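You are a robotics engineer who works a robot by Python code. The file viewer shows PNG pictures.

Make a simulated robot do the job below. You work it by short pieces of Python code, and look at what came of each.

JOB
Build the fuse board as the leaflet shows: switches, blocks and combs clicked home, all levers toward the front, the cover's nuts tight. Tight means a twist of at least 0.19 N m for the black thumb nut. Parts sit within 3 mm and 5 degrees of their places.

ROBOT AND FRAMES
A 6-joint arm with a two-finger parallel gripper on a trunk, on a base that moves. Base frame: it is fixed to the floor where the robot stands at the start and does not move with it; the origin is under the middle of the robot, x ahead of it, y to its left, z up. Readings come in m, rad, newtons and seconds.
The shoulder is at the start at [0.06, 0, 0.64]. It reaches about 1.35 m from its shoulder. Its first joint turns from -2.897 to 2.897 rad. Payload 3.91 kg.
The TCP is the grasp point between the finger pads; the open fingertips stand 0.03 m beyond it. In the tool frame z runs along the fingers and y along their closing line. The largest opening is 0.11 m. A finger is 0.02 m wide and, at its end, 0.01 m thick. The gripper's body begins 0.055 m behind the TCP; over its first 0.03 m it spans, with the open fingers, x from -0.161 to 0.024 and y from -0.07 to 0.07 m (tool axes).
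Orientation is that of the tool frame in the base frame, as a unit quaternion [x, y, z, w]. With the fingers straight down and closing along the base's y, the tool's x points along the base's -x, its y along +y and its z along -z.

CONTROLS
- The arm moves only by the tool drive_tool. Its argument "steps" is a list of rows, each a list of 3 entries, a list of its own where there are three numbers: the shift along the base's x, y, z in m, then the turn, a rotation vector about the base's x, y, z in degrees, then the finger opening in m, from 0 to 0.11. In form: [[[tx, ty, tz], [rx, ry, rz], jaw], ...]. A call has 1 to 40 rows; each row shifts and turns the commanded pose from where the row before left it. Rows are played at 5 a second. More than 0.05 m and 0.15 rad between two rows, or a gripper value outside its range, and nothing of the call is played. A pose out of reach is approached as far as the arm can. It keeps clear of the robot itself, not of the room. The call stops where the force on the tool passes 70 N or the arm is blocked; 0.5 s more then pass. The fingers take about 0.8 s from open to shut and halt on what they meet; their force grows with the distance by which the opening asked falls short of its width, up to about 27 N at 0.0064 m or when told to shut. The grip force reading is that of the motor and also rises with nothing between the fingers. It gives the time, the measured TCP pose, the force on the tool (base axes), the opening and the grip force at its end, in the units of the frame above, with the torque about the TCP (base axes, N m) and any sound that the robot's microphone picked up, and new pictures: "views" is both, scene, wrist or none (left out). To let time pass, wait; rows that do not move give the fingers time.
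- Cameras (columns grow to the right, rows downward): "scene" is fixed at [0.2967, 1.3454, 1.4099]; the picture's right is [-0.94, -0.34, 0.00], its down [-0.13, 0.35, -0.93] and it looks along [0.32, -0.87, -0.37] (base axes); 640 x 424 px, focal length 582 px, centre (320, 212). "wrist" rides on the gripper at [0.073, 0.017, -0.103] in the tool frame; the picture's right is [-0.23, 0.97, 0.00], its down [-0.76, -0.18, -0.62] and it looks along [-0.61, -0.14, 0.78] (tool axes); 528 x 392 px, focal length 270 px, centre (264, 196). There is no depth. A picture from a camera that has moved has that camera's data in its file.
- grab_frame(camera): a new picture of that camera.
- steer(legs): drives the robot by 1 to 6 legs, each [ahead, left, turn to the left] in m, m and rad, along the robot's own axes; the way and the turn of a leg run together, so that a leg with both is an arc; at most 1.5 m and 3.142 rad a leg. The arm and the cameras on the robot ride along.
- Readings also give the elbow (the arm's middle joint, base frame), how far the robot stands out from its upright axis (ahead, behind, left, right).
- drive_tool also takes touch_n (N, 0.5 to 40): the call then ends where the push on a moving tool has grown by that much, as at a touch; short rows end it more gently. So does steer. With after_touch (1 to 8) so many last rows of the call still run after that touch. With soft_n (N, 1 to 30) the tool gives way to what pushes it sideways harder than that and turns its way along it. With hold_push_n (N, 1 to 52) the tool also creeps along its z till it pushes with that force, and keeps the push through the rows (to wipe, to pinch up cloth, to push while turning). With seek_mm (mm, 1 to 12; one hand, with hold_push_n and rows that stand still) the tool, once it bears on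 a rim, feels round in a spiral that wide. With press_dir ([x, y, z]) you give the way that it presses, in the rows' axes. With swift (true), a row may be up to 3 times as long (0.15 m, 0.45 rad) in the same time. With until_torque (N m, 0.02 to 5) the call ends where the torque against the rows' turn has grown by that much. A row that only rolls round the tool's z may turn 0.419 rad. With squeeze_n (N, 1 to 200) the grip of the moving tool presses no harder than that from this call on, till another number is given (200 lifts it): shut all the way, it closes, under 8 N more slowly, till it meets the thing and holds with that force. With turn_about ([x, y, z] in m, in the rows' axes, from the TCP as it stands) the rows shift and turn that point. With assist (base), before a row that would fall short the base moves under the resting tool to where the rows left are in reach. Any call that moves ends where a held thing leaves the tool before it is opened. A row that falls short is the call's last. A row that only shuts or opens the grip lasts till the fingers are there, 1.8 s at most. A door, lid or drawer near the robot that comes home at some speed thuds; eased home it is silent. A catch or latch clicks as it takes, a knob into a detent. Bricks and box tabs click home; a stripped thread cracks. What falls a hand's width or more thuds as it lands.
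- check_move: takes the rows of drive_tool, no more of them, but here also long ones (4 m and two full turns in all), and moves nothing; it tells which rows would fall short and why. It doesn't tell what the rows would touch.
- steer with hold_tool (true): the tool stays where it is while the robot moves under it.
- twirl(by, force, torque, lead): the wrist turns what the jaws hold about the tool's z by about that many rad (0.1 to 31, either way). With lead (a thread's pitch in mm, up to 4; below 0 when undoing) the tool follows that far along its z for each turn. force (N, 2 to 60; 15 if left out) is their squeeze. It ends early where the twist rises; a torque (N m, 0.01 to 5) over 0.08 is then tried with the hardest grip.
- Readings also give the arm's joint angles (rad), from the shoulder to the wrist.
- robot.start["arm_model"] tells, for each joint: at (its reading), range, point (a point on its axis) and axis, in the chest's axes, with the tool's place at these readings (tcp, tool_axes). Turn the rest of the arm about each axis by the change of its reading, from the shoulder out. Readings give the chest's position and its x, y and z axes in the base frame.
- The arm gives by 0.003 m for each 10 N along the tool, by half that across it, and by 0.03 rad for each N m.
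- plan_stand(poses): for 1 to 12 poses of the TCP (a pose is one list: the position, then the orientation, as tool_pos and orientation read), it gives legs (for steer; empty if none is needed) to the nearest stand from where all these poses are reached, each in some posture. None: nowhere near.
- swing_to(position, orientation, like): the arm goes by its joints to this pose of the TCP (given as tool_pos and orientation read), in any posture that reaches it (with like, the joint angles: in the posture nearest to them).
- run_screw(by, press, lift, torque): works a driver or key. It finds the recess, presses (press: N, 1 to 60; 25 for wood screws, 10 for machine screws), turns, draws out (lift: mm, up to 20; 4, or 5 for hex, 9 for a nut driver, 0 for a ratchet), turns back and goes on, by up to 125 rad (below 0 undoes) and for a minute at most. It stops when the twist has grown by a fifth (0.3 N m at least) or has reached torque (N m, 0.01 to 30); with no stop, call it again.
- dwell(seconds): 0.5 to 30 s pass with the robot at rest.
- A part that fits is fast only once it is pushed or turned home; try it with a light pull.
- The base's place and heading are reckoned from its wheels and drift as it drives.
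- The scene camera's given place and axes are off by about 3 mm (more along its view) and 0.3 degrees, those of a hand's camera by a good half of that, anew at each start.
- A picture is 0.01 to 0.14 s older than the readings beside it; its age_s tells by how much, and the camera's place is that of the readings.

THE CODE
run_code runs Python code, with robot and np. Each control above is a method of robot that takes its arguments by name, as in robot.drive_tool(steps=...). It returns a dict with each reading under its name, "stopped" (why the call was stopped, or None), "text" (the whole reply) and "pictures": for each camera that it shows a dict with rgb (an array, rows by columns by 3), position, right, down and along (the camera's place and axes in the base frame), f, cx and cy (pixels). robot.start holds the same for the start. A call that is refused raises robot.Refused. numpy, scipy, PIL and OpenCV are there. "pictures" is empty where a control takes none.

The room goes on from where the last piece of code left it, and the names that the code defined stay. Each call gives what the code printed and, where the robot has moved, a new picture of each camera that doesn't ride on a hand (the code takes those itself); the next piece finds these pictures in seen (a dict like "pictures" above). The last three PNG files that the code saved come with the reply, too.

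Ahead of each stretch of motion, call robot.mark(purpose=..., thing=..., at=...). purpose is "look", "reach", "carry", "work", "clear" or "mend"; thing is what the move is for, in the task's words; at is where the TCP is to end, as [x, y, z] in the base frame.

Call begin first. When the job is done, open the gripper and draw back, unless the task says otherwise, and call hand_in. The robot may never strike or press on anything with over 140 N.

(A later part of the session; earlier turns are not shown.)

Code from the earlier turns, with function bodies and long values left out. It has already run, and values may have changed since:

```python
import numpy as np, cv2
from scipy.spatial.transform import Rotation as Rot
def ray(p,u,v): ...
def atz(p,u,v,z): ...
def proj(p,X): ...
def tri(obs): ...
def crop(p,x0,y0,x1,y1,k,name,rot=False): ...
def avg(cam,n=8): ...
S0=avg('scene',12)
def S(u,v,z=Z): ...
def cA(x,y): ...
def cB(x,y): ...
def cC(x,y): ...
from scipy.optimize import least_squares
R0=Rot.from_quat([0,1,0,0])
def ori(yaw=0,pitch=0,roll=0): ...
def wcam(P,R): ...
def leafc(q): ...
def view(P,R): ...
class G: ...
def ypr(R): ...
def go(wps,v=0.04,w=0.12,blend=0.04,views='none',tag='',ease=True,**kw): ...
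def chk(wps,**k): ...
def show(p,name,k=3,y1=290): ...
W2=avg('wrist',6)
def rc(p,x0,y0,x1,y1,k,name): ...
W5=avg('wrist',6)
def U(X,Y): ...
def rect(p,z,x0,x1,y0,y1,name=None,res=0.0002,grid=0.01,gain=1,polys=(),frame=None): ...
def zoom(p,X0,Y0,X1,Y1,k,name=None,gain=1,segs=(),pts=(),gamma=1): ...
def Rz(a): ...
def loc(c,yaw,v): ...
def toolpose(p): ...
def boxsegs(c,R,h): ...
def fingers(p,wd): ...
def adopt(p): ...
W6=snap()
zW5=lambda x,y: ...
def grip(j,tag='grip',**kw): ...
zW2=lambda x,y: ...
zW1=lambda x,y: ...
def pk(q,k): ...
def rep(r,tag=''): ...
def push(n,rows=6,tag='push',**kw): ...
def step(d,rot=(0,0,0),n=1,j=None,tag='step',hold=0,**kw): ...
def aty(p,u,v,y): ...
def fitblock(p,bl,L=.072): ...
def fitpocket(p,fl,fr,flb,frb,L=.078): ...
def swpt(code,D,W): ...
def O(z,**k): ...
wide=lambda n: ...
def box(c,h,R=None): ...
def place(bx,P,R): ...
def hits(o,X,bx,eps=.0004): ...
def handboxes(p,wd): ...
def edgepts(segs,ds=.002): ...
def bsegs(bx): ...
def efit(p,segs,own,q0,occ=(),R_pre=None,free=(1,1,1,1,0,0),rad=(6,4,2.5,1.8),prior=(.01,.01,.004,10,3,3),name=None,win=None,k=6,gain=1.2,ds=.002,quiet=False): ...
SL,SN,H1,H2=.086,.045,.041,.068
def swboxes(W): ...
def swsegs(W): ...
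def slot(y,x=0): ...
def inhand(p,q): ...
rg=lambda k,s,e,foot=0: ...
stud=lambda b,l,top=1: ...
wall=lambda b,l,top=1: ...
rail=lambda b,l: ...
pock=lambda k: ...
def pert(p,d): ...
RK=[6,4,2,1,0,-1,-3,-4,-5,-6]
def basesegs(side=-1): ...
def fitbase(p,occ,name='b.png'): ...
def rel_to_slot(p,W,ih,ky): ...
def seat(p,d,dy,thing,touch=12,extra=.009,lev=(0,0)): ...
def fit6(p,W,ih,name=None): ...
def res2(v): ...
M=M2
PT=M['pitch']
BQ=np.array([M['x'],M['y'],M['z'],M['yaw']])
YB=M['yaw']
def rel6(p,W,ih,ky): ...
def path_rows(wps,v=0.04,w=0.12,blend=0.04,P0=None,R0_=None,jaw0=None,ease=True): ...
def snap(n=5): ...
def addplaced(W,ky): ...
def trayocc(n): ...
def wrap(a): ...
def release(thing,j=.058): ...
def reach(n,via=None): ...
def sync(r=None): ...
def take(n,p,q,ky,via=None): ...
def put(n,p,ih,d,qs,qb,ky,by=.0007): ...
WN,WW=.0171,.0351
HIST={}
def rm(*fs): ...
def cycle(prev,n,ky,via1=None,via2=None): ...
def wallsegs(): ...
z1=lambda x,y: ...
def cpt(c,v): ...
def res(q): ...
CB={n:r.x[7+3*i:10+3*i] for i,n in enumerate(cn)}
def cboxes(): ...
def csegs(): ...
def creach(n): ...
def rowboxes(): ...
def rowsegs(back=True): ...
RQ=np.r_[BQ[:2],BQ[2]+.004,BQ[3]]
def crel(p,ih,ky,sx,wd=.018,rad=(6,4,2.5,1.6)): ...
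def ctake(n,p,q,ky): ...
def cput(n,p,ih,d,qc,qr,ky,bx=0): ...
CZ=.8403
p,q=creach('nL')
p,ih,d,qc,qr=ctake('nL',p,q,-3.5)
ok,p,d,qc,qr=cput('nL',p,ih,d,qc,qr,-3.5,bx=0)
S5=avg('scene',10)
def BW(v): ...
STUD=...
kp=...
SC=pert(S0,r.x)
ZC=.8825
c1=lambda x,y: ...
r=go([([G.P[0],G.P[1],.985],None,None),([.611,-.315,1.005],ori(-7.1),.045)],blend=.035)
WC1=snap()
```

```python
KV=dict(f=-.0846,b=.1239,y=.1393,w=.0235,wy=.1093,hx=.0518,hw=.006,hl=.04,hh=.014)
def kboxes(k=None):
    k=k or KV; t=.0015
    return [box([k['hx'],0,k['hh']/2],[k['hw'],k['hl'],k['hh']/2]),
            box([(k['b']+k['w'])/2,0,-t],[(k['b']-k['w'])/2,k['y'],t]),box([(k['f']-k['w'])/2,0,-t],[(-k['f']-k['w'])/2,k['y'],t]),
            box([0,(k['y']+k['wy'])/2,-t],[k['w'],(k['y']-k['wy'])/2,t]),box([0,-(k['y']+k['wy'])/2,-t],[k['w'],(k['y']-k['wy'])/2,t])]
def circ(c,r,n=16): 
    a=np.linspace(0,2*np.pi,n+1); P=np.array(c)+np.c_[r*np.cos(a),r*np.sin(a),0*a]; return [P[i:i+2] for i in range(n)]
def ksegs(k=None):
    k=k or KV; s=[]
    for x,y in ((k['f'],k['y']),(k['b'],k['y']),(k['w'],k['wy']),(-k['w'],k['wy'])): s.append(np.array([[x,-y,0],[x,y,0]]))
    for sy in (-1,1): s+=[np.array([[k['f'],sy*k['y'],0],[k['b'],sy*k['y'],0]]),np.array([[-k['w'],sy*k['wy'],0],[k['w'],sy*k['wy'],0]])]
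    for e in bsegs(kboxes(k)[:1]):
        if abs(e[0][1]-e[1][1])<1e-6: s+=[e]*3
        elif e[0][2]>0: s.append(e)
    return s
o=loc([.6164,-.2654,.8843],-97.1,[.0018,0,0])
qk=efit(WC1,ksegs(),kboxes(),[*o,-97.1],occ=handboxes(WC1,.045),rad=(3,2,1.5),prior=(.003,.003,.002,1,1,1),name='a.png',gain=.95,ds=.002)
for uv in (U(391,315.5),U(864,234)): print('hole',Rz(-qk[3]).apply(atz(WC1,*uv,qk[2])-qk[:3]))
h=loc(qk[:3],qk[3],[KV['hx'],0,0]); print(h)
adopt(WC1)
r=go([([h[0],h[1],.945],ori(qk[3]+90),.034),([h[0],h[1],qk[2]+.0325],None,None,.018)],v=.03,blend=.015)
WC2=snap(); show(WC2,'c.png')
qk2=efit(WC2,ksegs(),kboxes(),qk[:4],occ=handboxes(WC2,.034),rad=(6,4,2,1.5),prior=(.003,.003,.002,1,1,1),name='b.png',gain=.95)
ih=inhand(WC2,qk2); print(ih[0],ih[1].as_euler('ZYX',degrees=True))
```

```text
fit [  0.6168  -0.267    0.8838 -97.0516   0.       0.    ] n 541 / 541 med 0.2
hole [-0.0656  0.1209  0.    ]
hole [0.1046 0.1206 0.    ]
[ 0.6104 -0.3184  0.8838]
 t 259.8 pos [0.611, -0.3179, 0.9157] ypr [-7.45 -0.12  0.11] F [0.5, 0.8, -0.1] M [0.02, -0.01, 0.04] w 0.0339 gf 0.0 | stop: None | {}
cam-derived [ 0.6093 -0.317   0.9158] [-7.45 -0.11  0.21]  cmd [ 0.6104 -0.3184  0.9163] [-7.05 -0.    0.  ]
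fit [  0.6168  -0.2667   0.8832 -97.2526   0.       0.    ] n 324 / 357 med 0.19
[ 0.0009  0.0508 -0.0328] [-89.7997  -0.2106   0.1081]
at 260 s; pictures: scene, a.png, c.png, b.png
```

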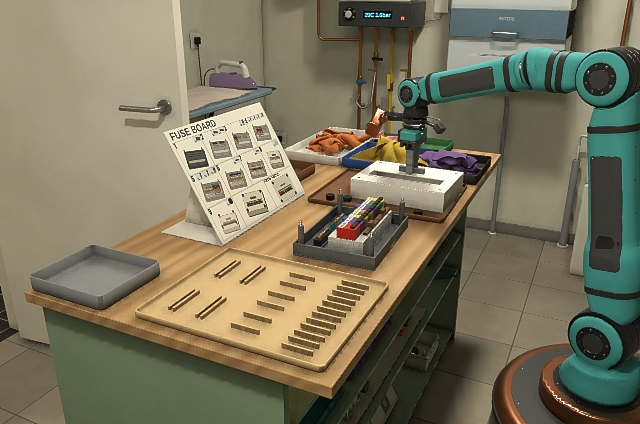

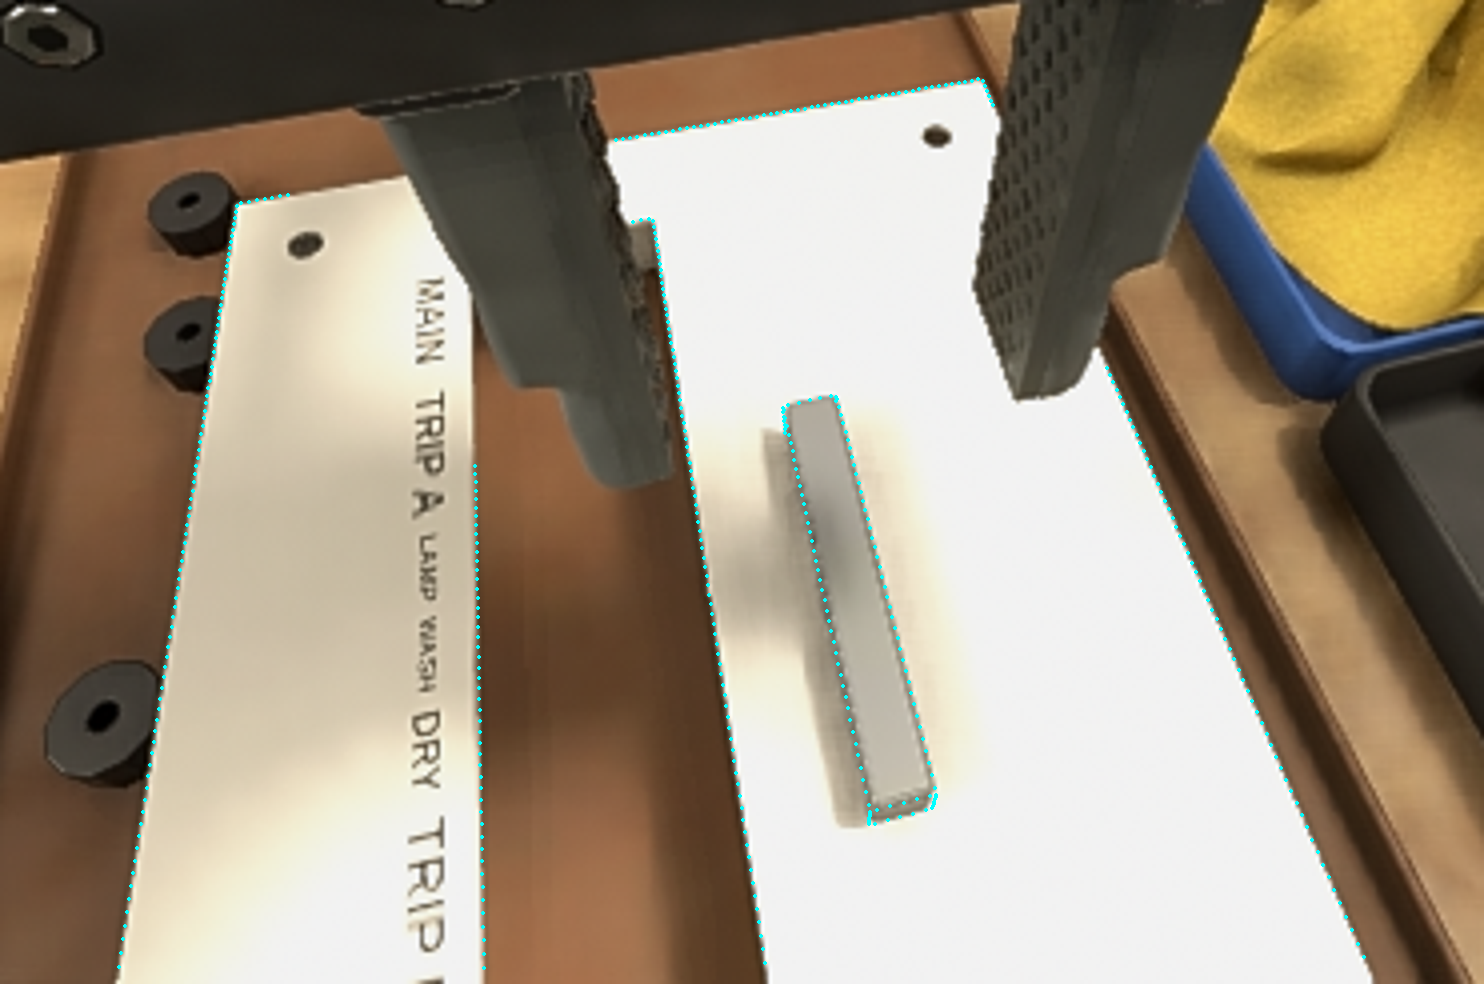

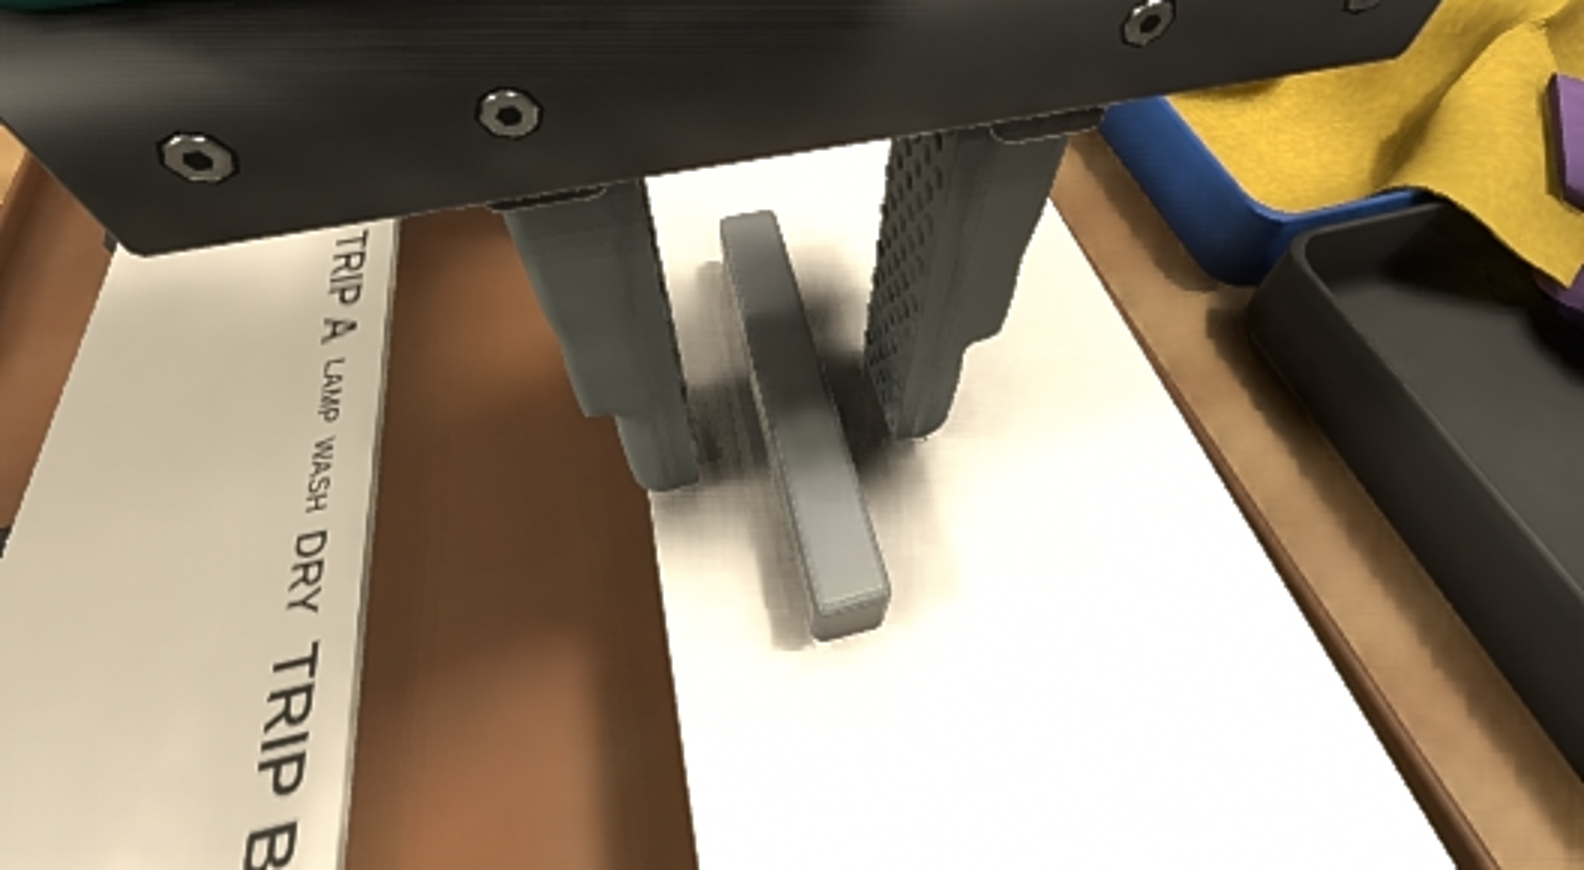

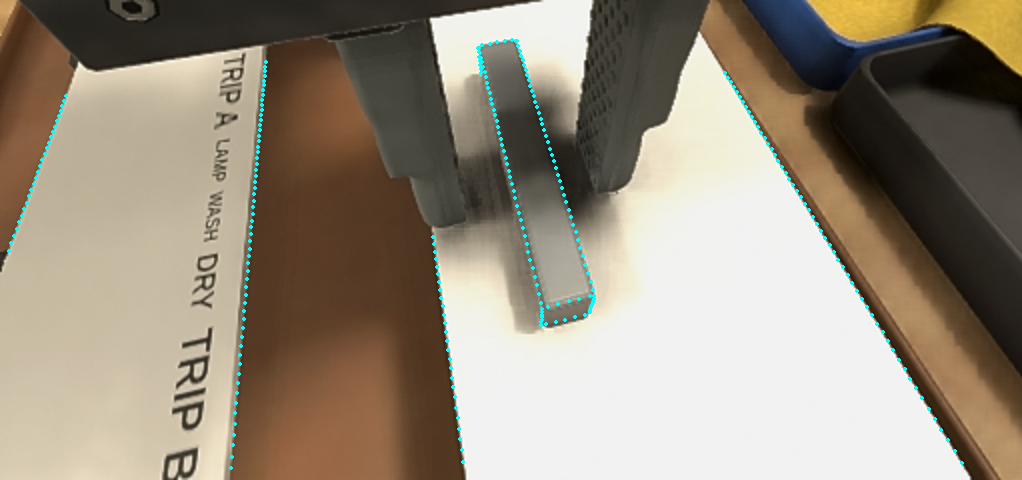

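```python
def ksegs(k=None):
    k=k or KV; s=[]
    for x,y,z in ((k['f'],k['y'],0),(k['b'],k['y'],0),(k['w'],k['wy'],0),(-k['w'],k['wy'],-.0029)): s.append(np.array([[x,-y,z],[x,y,z]]))
    for e in bsegs(kboxes(k)[:1]):
        if abs(e[0][1]-e[1][1])<1e-6: s+=[e]*3
        elif e[0][2]>0: s.append(e)
    return s
def kfit(p,ih,name='a.png',wd=.011,rad=(6,4,2,1.5)):
    Rh=p['R']*R0.inv(); P=p['P']+Rh.apply(ih[0]); e=(Rh*ih[1]).as_euler('ZYX',degrees=True)
    q=efit(p,ksegs(),kboxes(),[*P,*e],occ=handboxes(p,wd),free=(1,1,1,1,1,1),rad=rad,prior=(.003,.003,.003,2,3,2),name=name,gain=.95,win=(0,120,1584,870))
    h=inhand(p,q); print('  in hand',h[0],h[1].as_euler('ZYX',degrees=True)); return q,h
q,h0=kfit(WC2,ih,None,.034)
adopt(WC2)
r=robot.drive_tool(steps=[[[0,-.0009,-.0004],[0,0,.15],.028],[[0,0,0],[0,0,0],0]]); rep(r); G.jaw=0; G.P+=[0,-.0009,-.0004]
assert .007<r['grip_width']<.014
robot.mark(purpose='carry',thing='cover',at=[.699,.085,.93])
r=go([([G.P[0],G.P[1]-.002,1.02],None,None)],v=.03)
WC3=snap(); ih=(ih[0]+[0,.001,0],ih[1]); q,ih=kfit(WC3,ih)
```

```text
fit [  0.6165  -0.2665   0.8838 -97.6981   0.336   -0.9202] n 303 / 358 med 0.29
  in hand [ 0.0007  0.0509 -0.0322] [-90.2446   0.1262  -0.8105]
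 t 260.4 pos [0.6107, -0.3182, 0.9155] ypr [-7.22 -0.01  0.23] F [-1.4, 0.6, 0.1] M [-0.05, -0.14, 0.02] w 0.0116 gf 27.1 | stop: None | {}
 t 262.0 pos [0.6116, -0.3217, 1.0208] ypr [-7.34 -0.01  0.23] F [-0.4, -0.6, -3.8] M [-0.04, 0.01, -0.01] w 0.0116 gf 26.9 | stop: None | {}
cam-derived [ 0.6092 -0.3206  1.0214] [-7.26 -0.17  0.01]  cmd [ 0.6093 -0.3199  1.02  ] [-7.45 -0.11  0.21]
fit [  0.6164  -0.2685   0.9918 -96.6179   0.6969   0.775 ] n 243 / 300 med 0.22
  in hand [ 0.0006  0.0525 -0.0296] [-89.3543   0.6814   0.944 ]
at 262 s; pictures: scene, a.png
```

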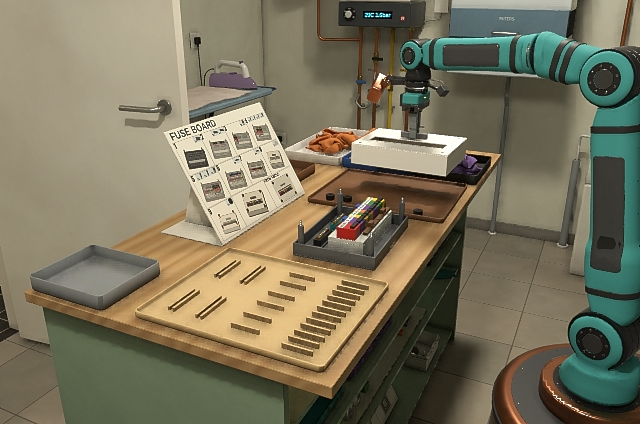

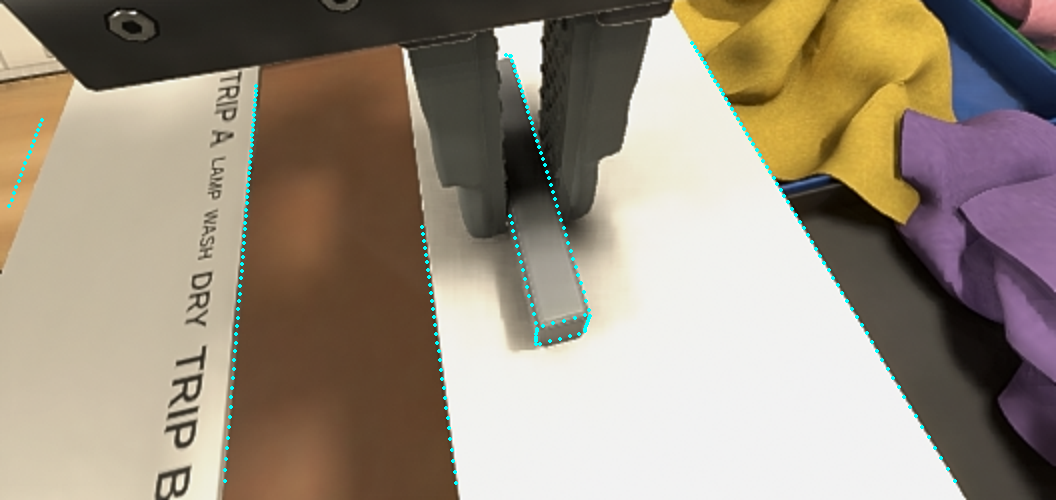

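```python
def ksegs(k=None):
    k=k or KV; s=[]
    for x,y,z in ((k['f'],k['y'],0),(k['b'],k['y'],0),(k['w'],k['wy'],0),(-k['w'],k['wy'],-.003)): s+=[np.array([[x,-y,z],[x,y,z]])]*2
    for e in bsegs(kboxes(k)[:1]):
        if abs(e[0][1]-e[1][1])<1e-6 and abs(e[0][2]-e[1][2])<1e-6: s+=[e]*2
    return s
def edge_offsets(p,q,wd):
    R=Rot.from_euler('ZYX',q[3:6],degrees=True); out=[]
    for nm,x,z in (('f',KV['f'],0),('wf',-KV['w'],-.003),('wb',KV['w'],0),('b',KV['b'],0)):
        sg_=[np.array([[x,-.1,z],[x,.1,z]])]
        qq=efit(p,sg_,[],q,occ=handboxes(p,wd),free=(1,1,0,1,0,0),rad=(3,2),prior=(.01,.01,1,5,1,1),quiet=True)
        dd=R.inv().apply(qq[:3]+Rot.from_euler('ZYX',qq[3:6],degrees=True).apply([x,0,z])-q[:3])[0]-x
        out.append((nm,round(dd*1000,2),round(qq[3]-q[3],2)))
    print(out)
edge_offsets(WC1,qk,.045); edge_offsets(WC2,qk2,.034)
rect(WC2,qk2[2],-.1,.14,-.075,.075,'b.png',frame=(qk2[:2],qk2[3]),res=.0002,gain=.95)
h2=inhand(WC2,qk2); h2=(h2[0]+[0,.001,.0004],h2[1])
Rh=WC3['R']*R0.inv(); q3=np.r_[WC3['P']+Rh.apply(h2[0]),(Rh*h2[1]).as_euler('ZYX',degrees=True)]; print(q3)
edge_offsets(WC3,q3,.011)
rect(WC3,q3[2],-.1,.14,-.075,.075,'c.png',frame=(q3[:2],q3[3]),res=.0002,gain=.95)
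```

```text
[('f', np.float64(0.08), np.float64(0.08)), ('wf', np.float64(-1.02), np.float64(0.0)), ('wb', np.float64(-0.02), np.float64(0.01)), ('b', np.float64(0.05), np.float64(-0.08))]
[('f', np.float64(-0.05), np.float64(-0.03)), ('wf', np.float64(-1.31), np.float64(-0.03)), ('wb', np.float64(-0.04), np.float64(0.06)), ('b', np.float64(-0.17), np.float64(0.17))]
[  0.6166  -0.2693   0.989  -97.0607  -0.1965  -0.061 ]
[('f', np.float64(-0.4), np.float64(-0.15)), ('wf', np.float64(-1.98), np.float64(0.51)), ('wb', np.float64(-0.1), np.float64(-0.17)), ('b', np.float64(-0.21), np.float64(-0.07))]
at 262 s; pictures: b.png, c.png
```

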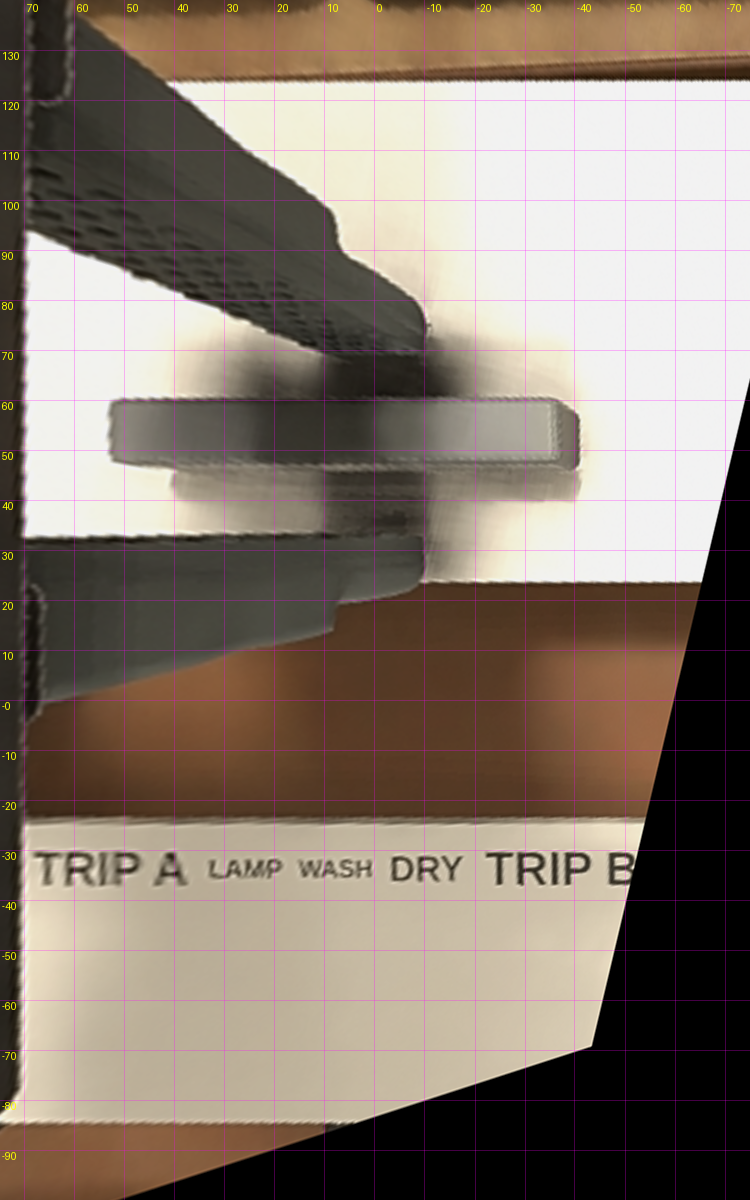

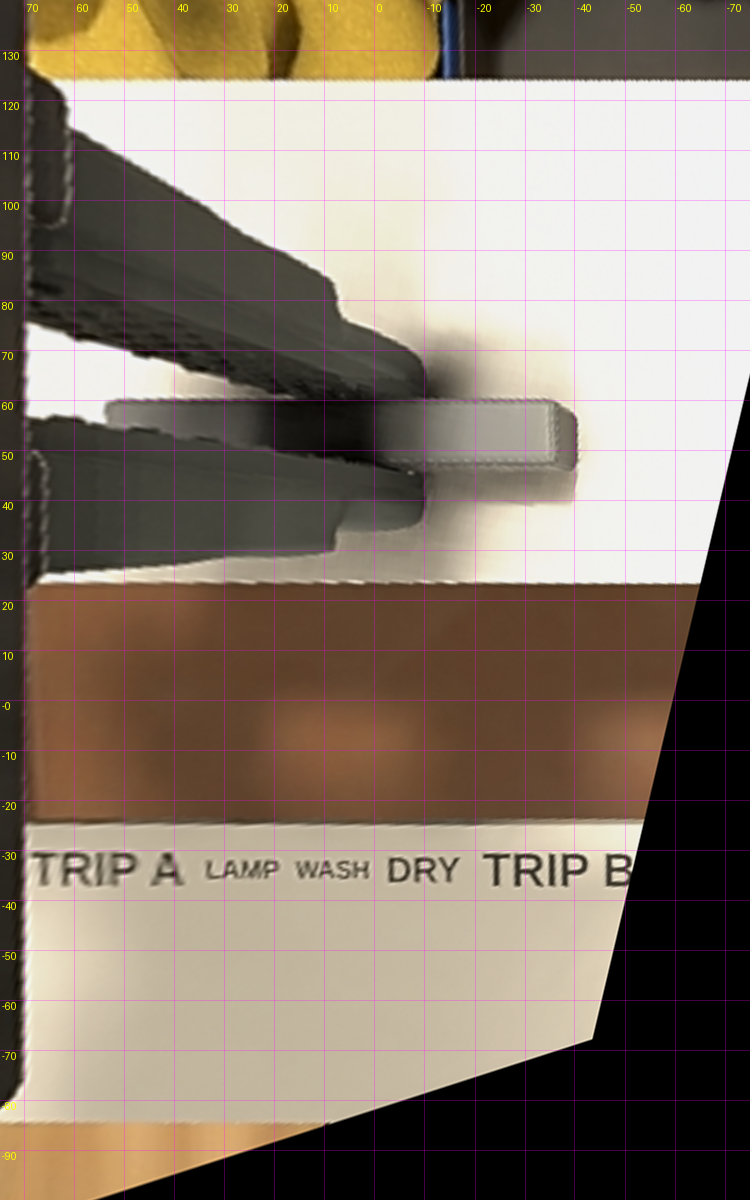

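```python
ihK=inhand(WC3,q3); print(ihK[0],ihK[1].as_euler('ZYX',degrees=True))
ihK=(ihK[0],Rz(-89.85))
KZ=BQ[2]+M['pz']+.003
R=ori(YB+89.85); T=np.r_[RQ[:2]+[-.0003,0],KZ]-(R*R0.inv()).apply(ihK[0]); print(T)
G.P=.5*(G.P+WC3['P']); G.R=WC3['R']
wps=[([.66,-.11,1.035],ori(40),None),([T[0],T[1],1.03],R,None),(T+[0,0,.03],None,None,.02)]
chk(wps,v=.032,w=.1,blend=.02)
robot.mark(purpose='carry',thing='cover',at=T.tolist())
r=go(wps,v=.032,w=.1,blend=.02)
WC4=snap(); show(WC4,'c.png')
S6=avg('scene',10); crop(S6,270,150,440,290,9,'b.png')
```

```text
[ 0.0009  0.0518 -0.0324] [-89.7997  -0.2106   0.1081]
[0.6986 0.0836 0.9288]
22 every row is in reach
 t 267.6 pos [0.7003, 0.0835, 0.96] ypr [86.19  0.09 -0.24] F [0.1, 0.3, -2.8] M [-0.02, -0.1, 0.0] w 0.0116 gf 26.8 | stop: None | {}
cam-derived [0.6991 0.085  0.9601] [86.25 -0.01 -0.23]  cmd [0.6986 0.0836 0.9588] [86.3 -0.   0. ]
at 268 s; pictures: scene, c.png, b.png
```

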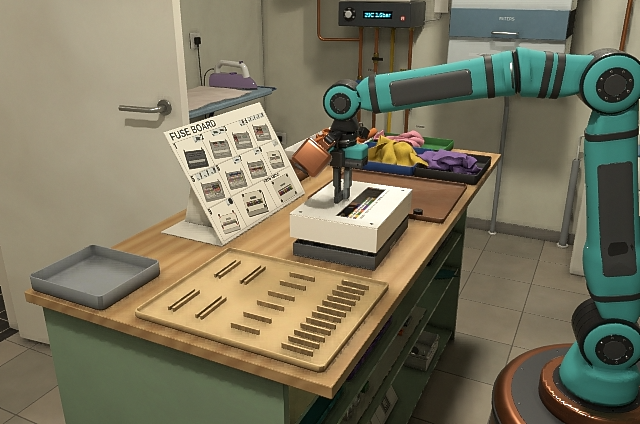

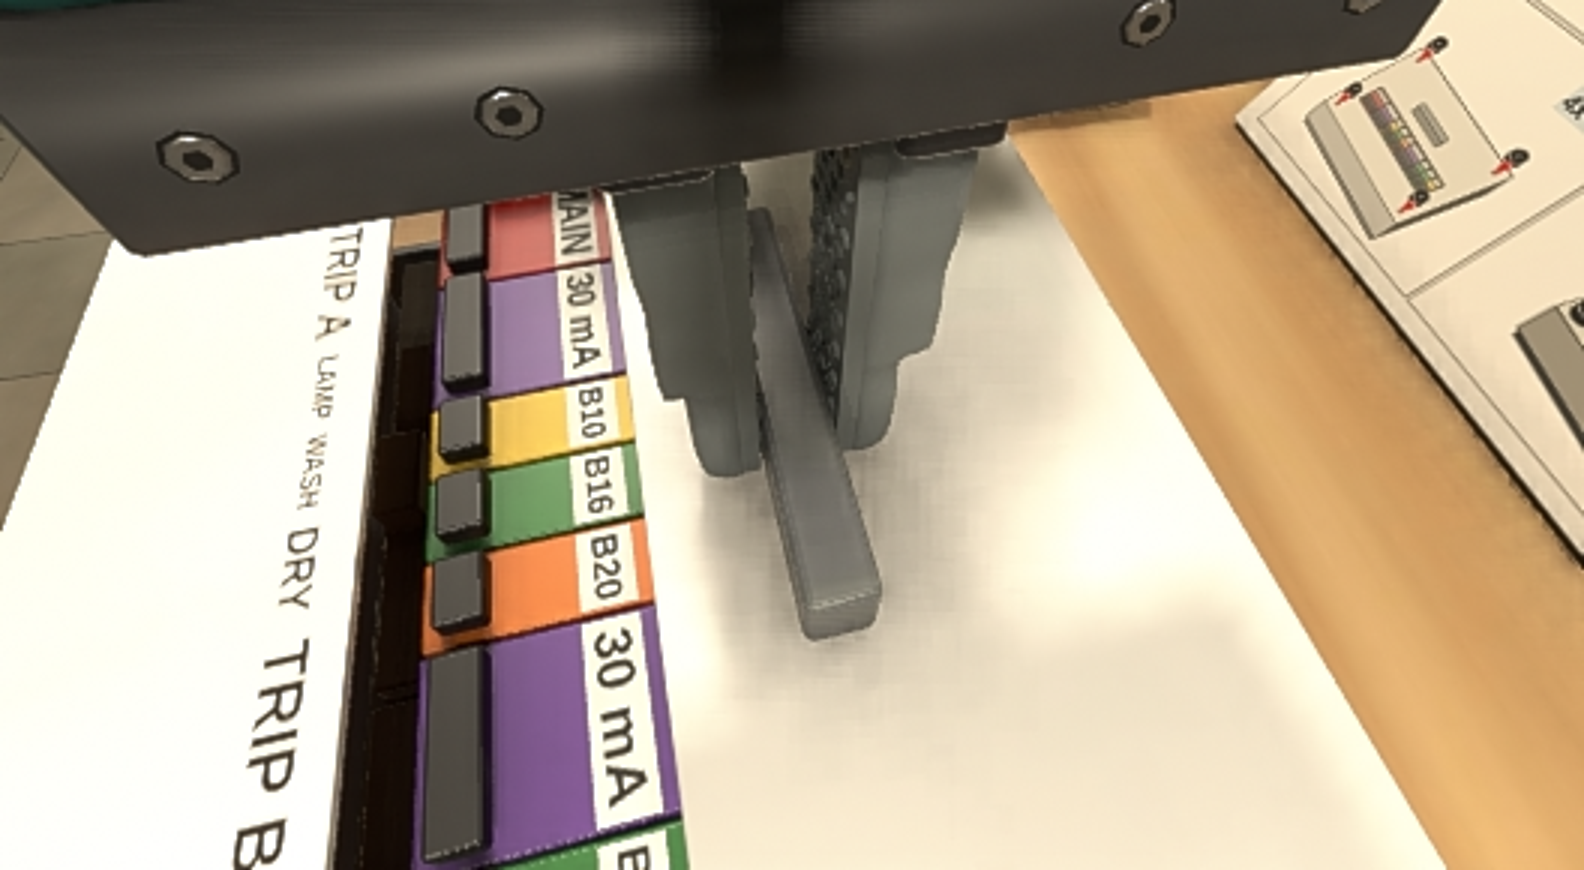

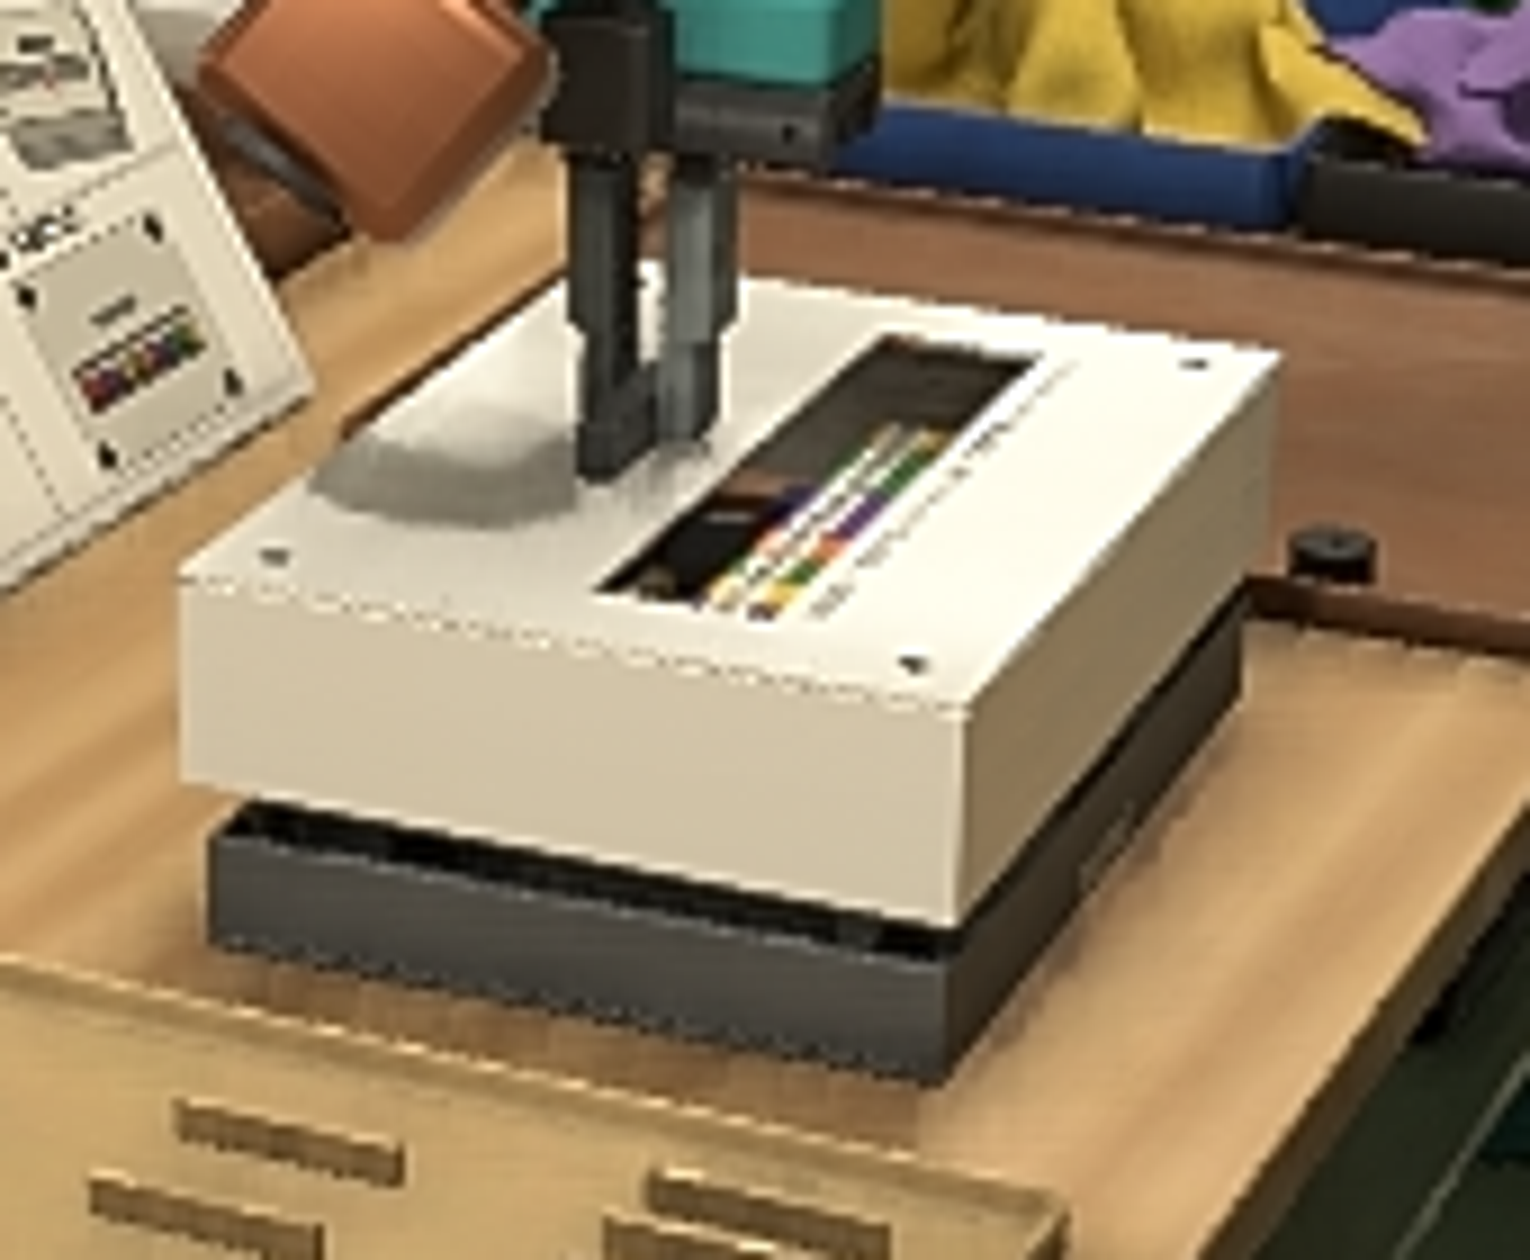

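```python
def kpose(p):
    Rh=p['R']*R0.inv(); return np.r_[p['P']+Rh.apply(ihK[0]),(Rh*ihK[1]).as_euler('ZYX',degrees=True)]
def topsegs():
    s=[np.array([[-SN/2,-6*PT,H2],[-SN/2,6*PT,H2]])]*2
    for k in RK[1:-1]: s+=[np.array([[-.004,k*PT,H2],[.0055,k*PT,H2]])]*3
    for k0,k1 in zip(RK[:-1],RK[1:]):
        for x in (.0075,.0195): s.append(np.array([[x,k1*PT+.002,H2],[x,k0*PT-.002,H2]]))
    return s
p=WC4; qk=kpose(p); print('cover',qk); edge_offsets(p,qk,.011)
occ=handboxes(p,.011)+place(kboxes(),qk[:3],Rot.from_euler('ZYX',qk[3:],degrees=True))
qr=efit(p,topsegs(),rowboxes()[:2],RQ,occ=occ,rad=(4,2.5,1.6),prior=(.003,.003,.001,1,1,1),name='a.png',ds=.0015,gain=1)
rect(p,qr[2]+H2,-.04,.04,-.07,.11,'b.png',frame=(qr[:2],qr[3]),res=.000125,grid=.005)
rect(p,qk[2],-.1,.14,-.075,.075,'c.png',frame=(qk[:2],qk[3]),res=.0002,gain=.95)
print('d',qr[:2]-qk[:2],'dyaw',qr[3]-qk[3])
```

```text
cover [ 0.6476  0.0893  0.9274 -3.6009 -0.2282 -0.0107]
[('f', np.float64(-0.05), np.float64(-0.02)), ('wf', np.float64(-1.43), np.float64(0.04)), ('wb', np.float64(0.02), np.float64(-0.2)), ('b', np.float64(-0.04), np.float64(-0.19))]
fit [ 0.6463  0.0885  0.83   -3.7158  0.      0.    ] n 356 / 356 med 0.21
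d [-0.0013 -0.0008] dyaw -0.11487776452472609
at 268 s; pictures: a.png, b.png, c.png
```

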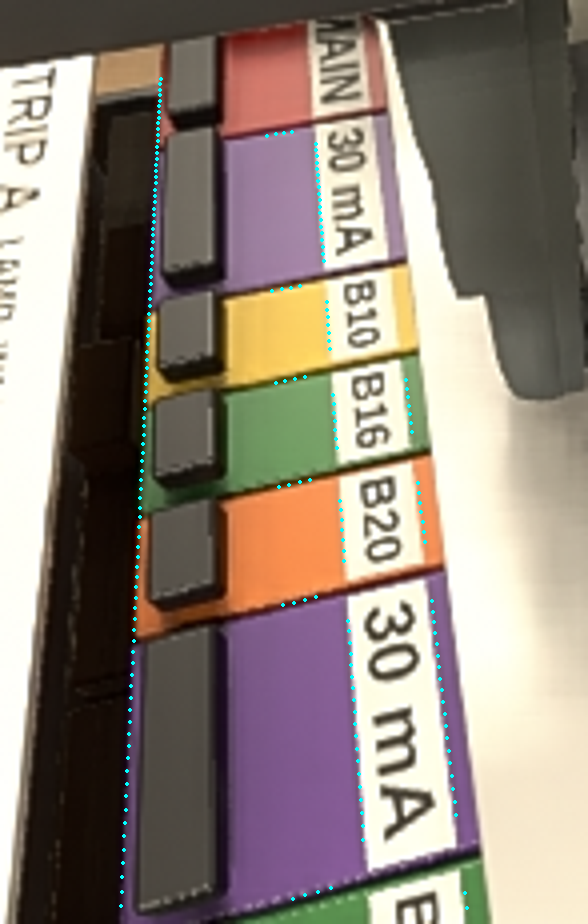

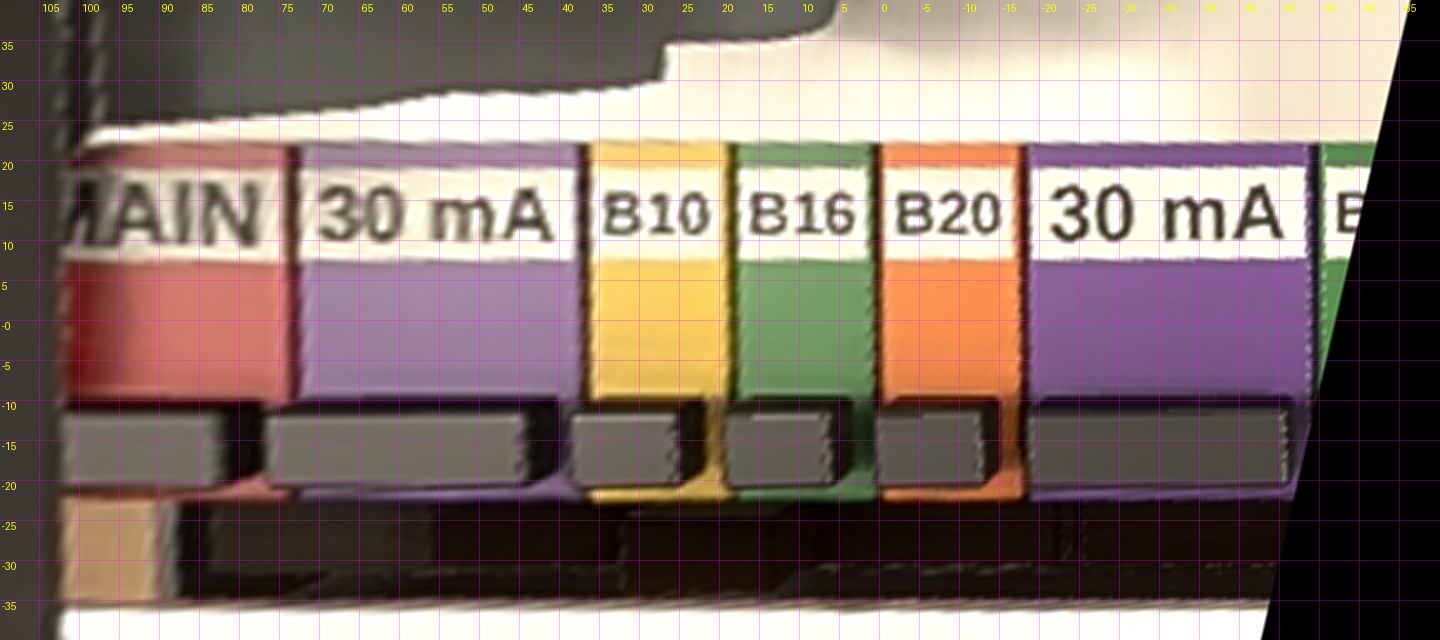

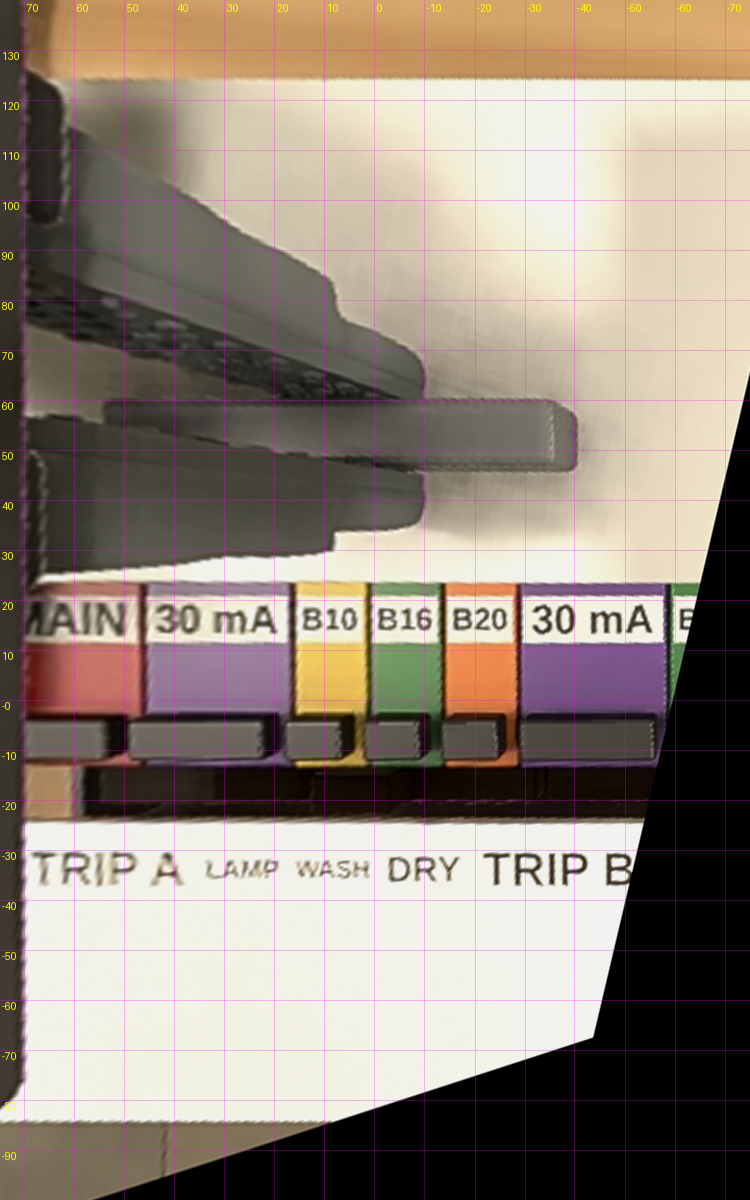

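```python
print(G.P, ypr(G.R), G.jaw)
print(WC4['P'], ypr(WC4['R']))
print(KV, KZ, qk, qr)
show(WC4,'c.png')
```

```text
[0.6986 0.0836 0.9588] [86.3008 -0.      0.    ] 0
[0.6991 0.085  0.9601] [86.2491 -0.0101 -0.2283]
{'f': -0.0846, 'b': 0.1239, 'y': 0.1393, 'w': 0.0235, 'wy': 0.1093, 'hx': 0.0518, 'hw': 0.006, 'hl': 0.04, 'hh': 0.014} 0.8963899094201925 [ 0.6476  0.0893  0.9274 -3.6009 -0.2282 -0.0107] [ 0.6463  0.0885  0.83   -3.7158  0.      0.    ]
at 268 s; pictures: c.png
```

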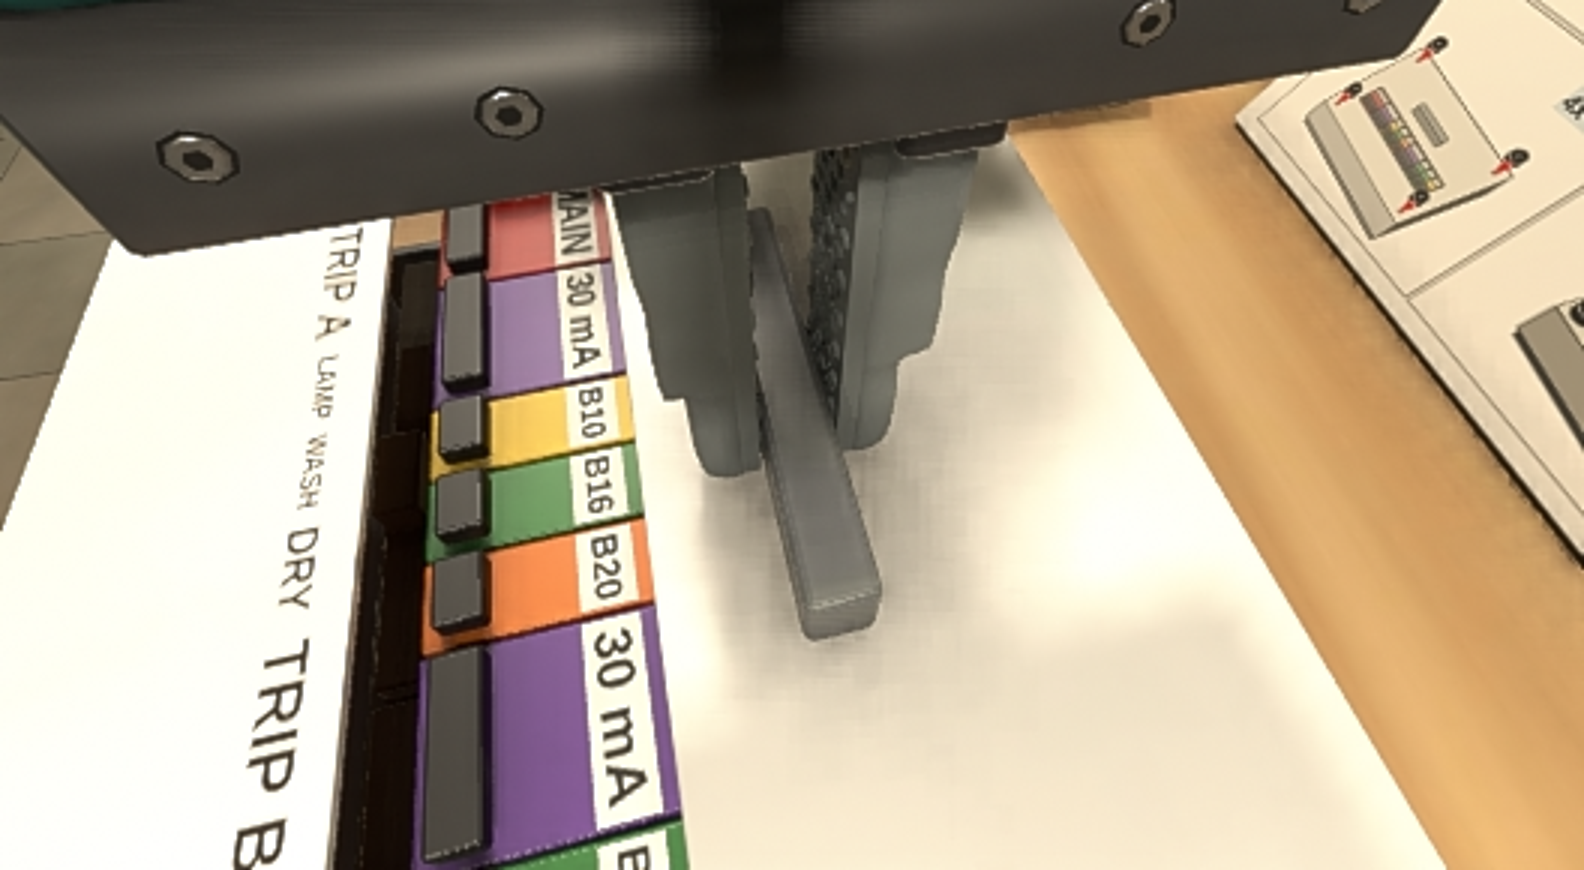

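```python
adopt(WC4)
P0=G.P.copy()
Pt=np.array([P0[0]-0.0014,P0[1]-0.0005,0.9288])
robot.mark(purpose='carry',thing='cover',at=Pt.tolist())
Rt=ori(86.2)
r=go([([Pt[0],Pt[1],0.952],Rt,None),([Pt[0],Pt[1],0.926],Rt,None)],v=.004,blend=.002,touch_n=6,tag='lower')
WC5=snap(); print(WC5['P'],ypr(WC5['R']),kpose(WC5)); show(WC5,'c.png')
```

```text
lower t 269.4 pos [0.6977, 0.0831, 0.9463] ypr [86.19  0.09 -0.24] F [-0.1, 0.5, -2.9] M [-0.02, -0.11, -0.02] w 0.0116 gf 27.2 | stop: stopped in row 7: the force on the tool changed by as much as was asked; the commanded pose now lies on the row's line, as far along as the tool got | {'stopped in row 7': "the force on the tool changed by as much as was asked; the commanded pose now lies on the row's line, as far along as the tool got"}
cam-derived [0.6959 0.0837 0.9451] [86.33 -0.01 -0.24]  cmd [0.6963 0.0838 0.9463] [86.19  0.09 -0.24]
[0.6959 0.0837 0.9451] [86.3261 -0.0148 -0.2442] [ 0.6444  0.0879  0.9124 -3.5238 -0.2441 -0.0154]
at 269 s; pictures: scene, c.png
```

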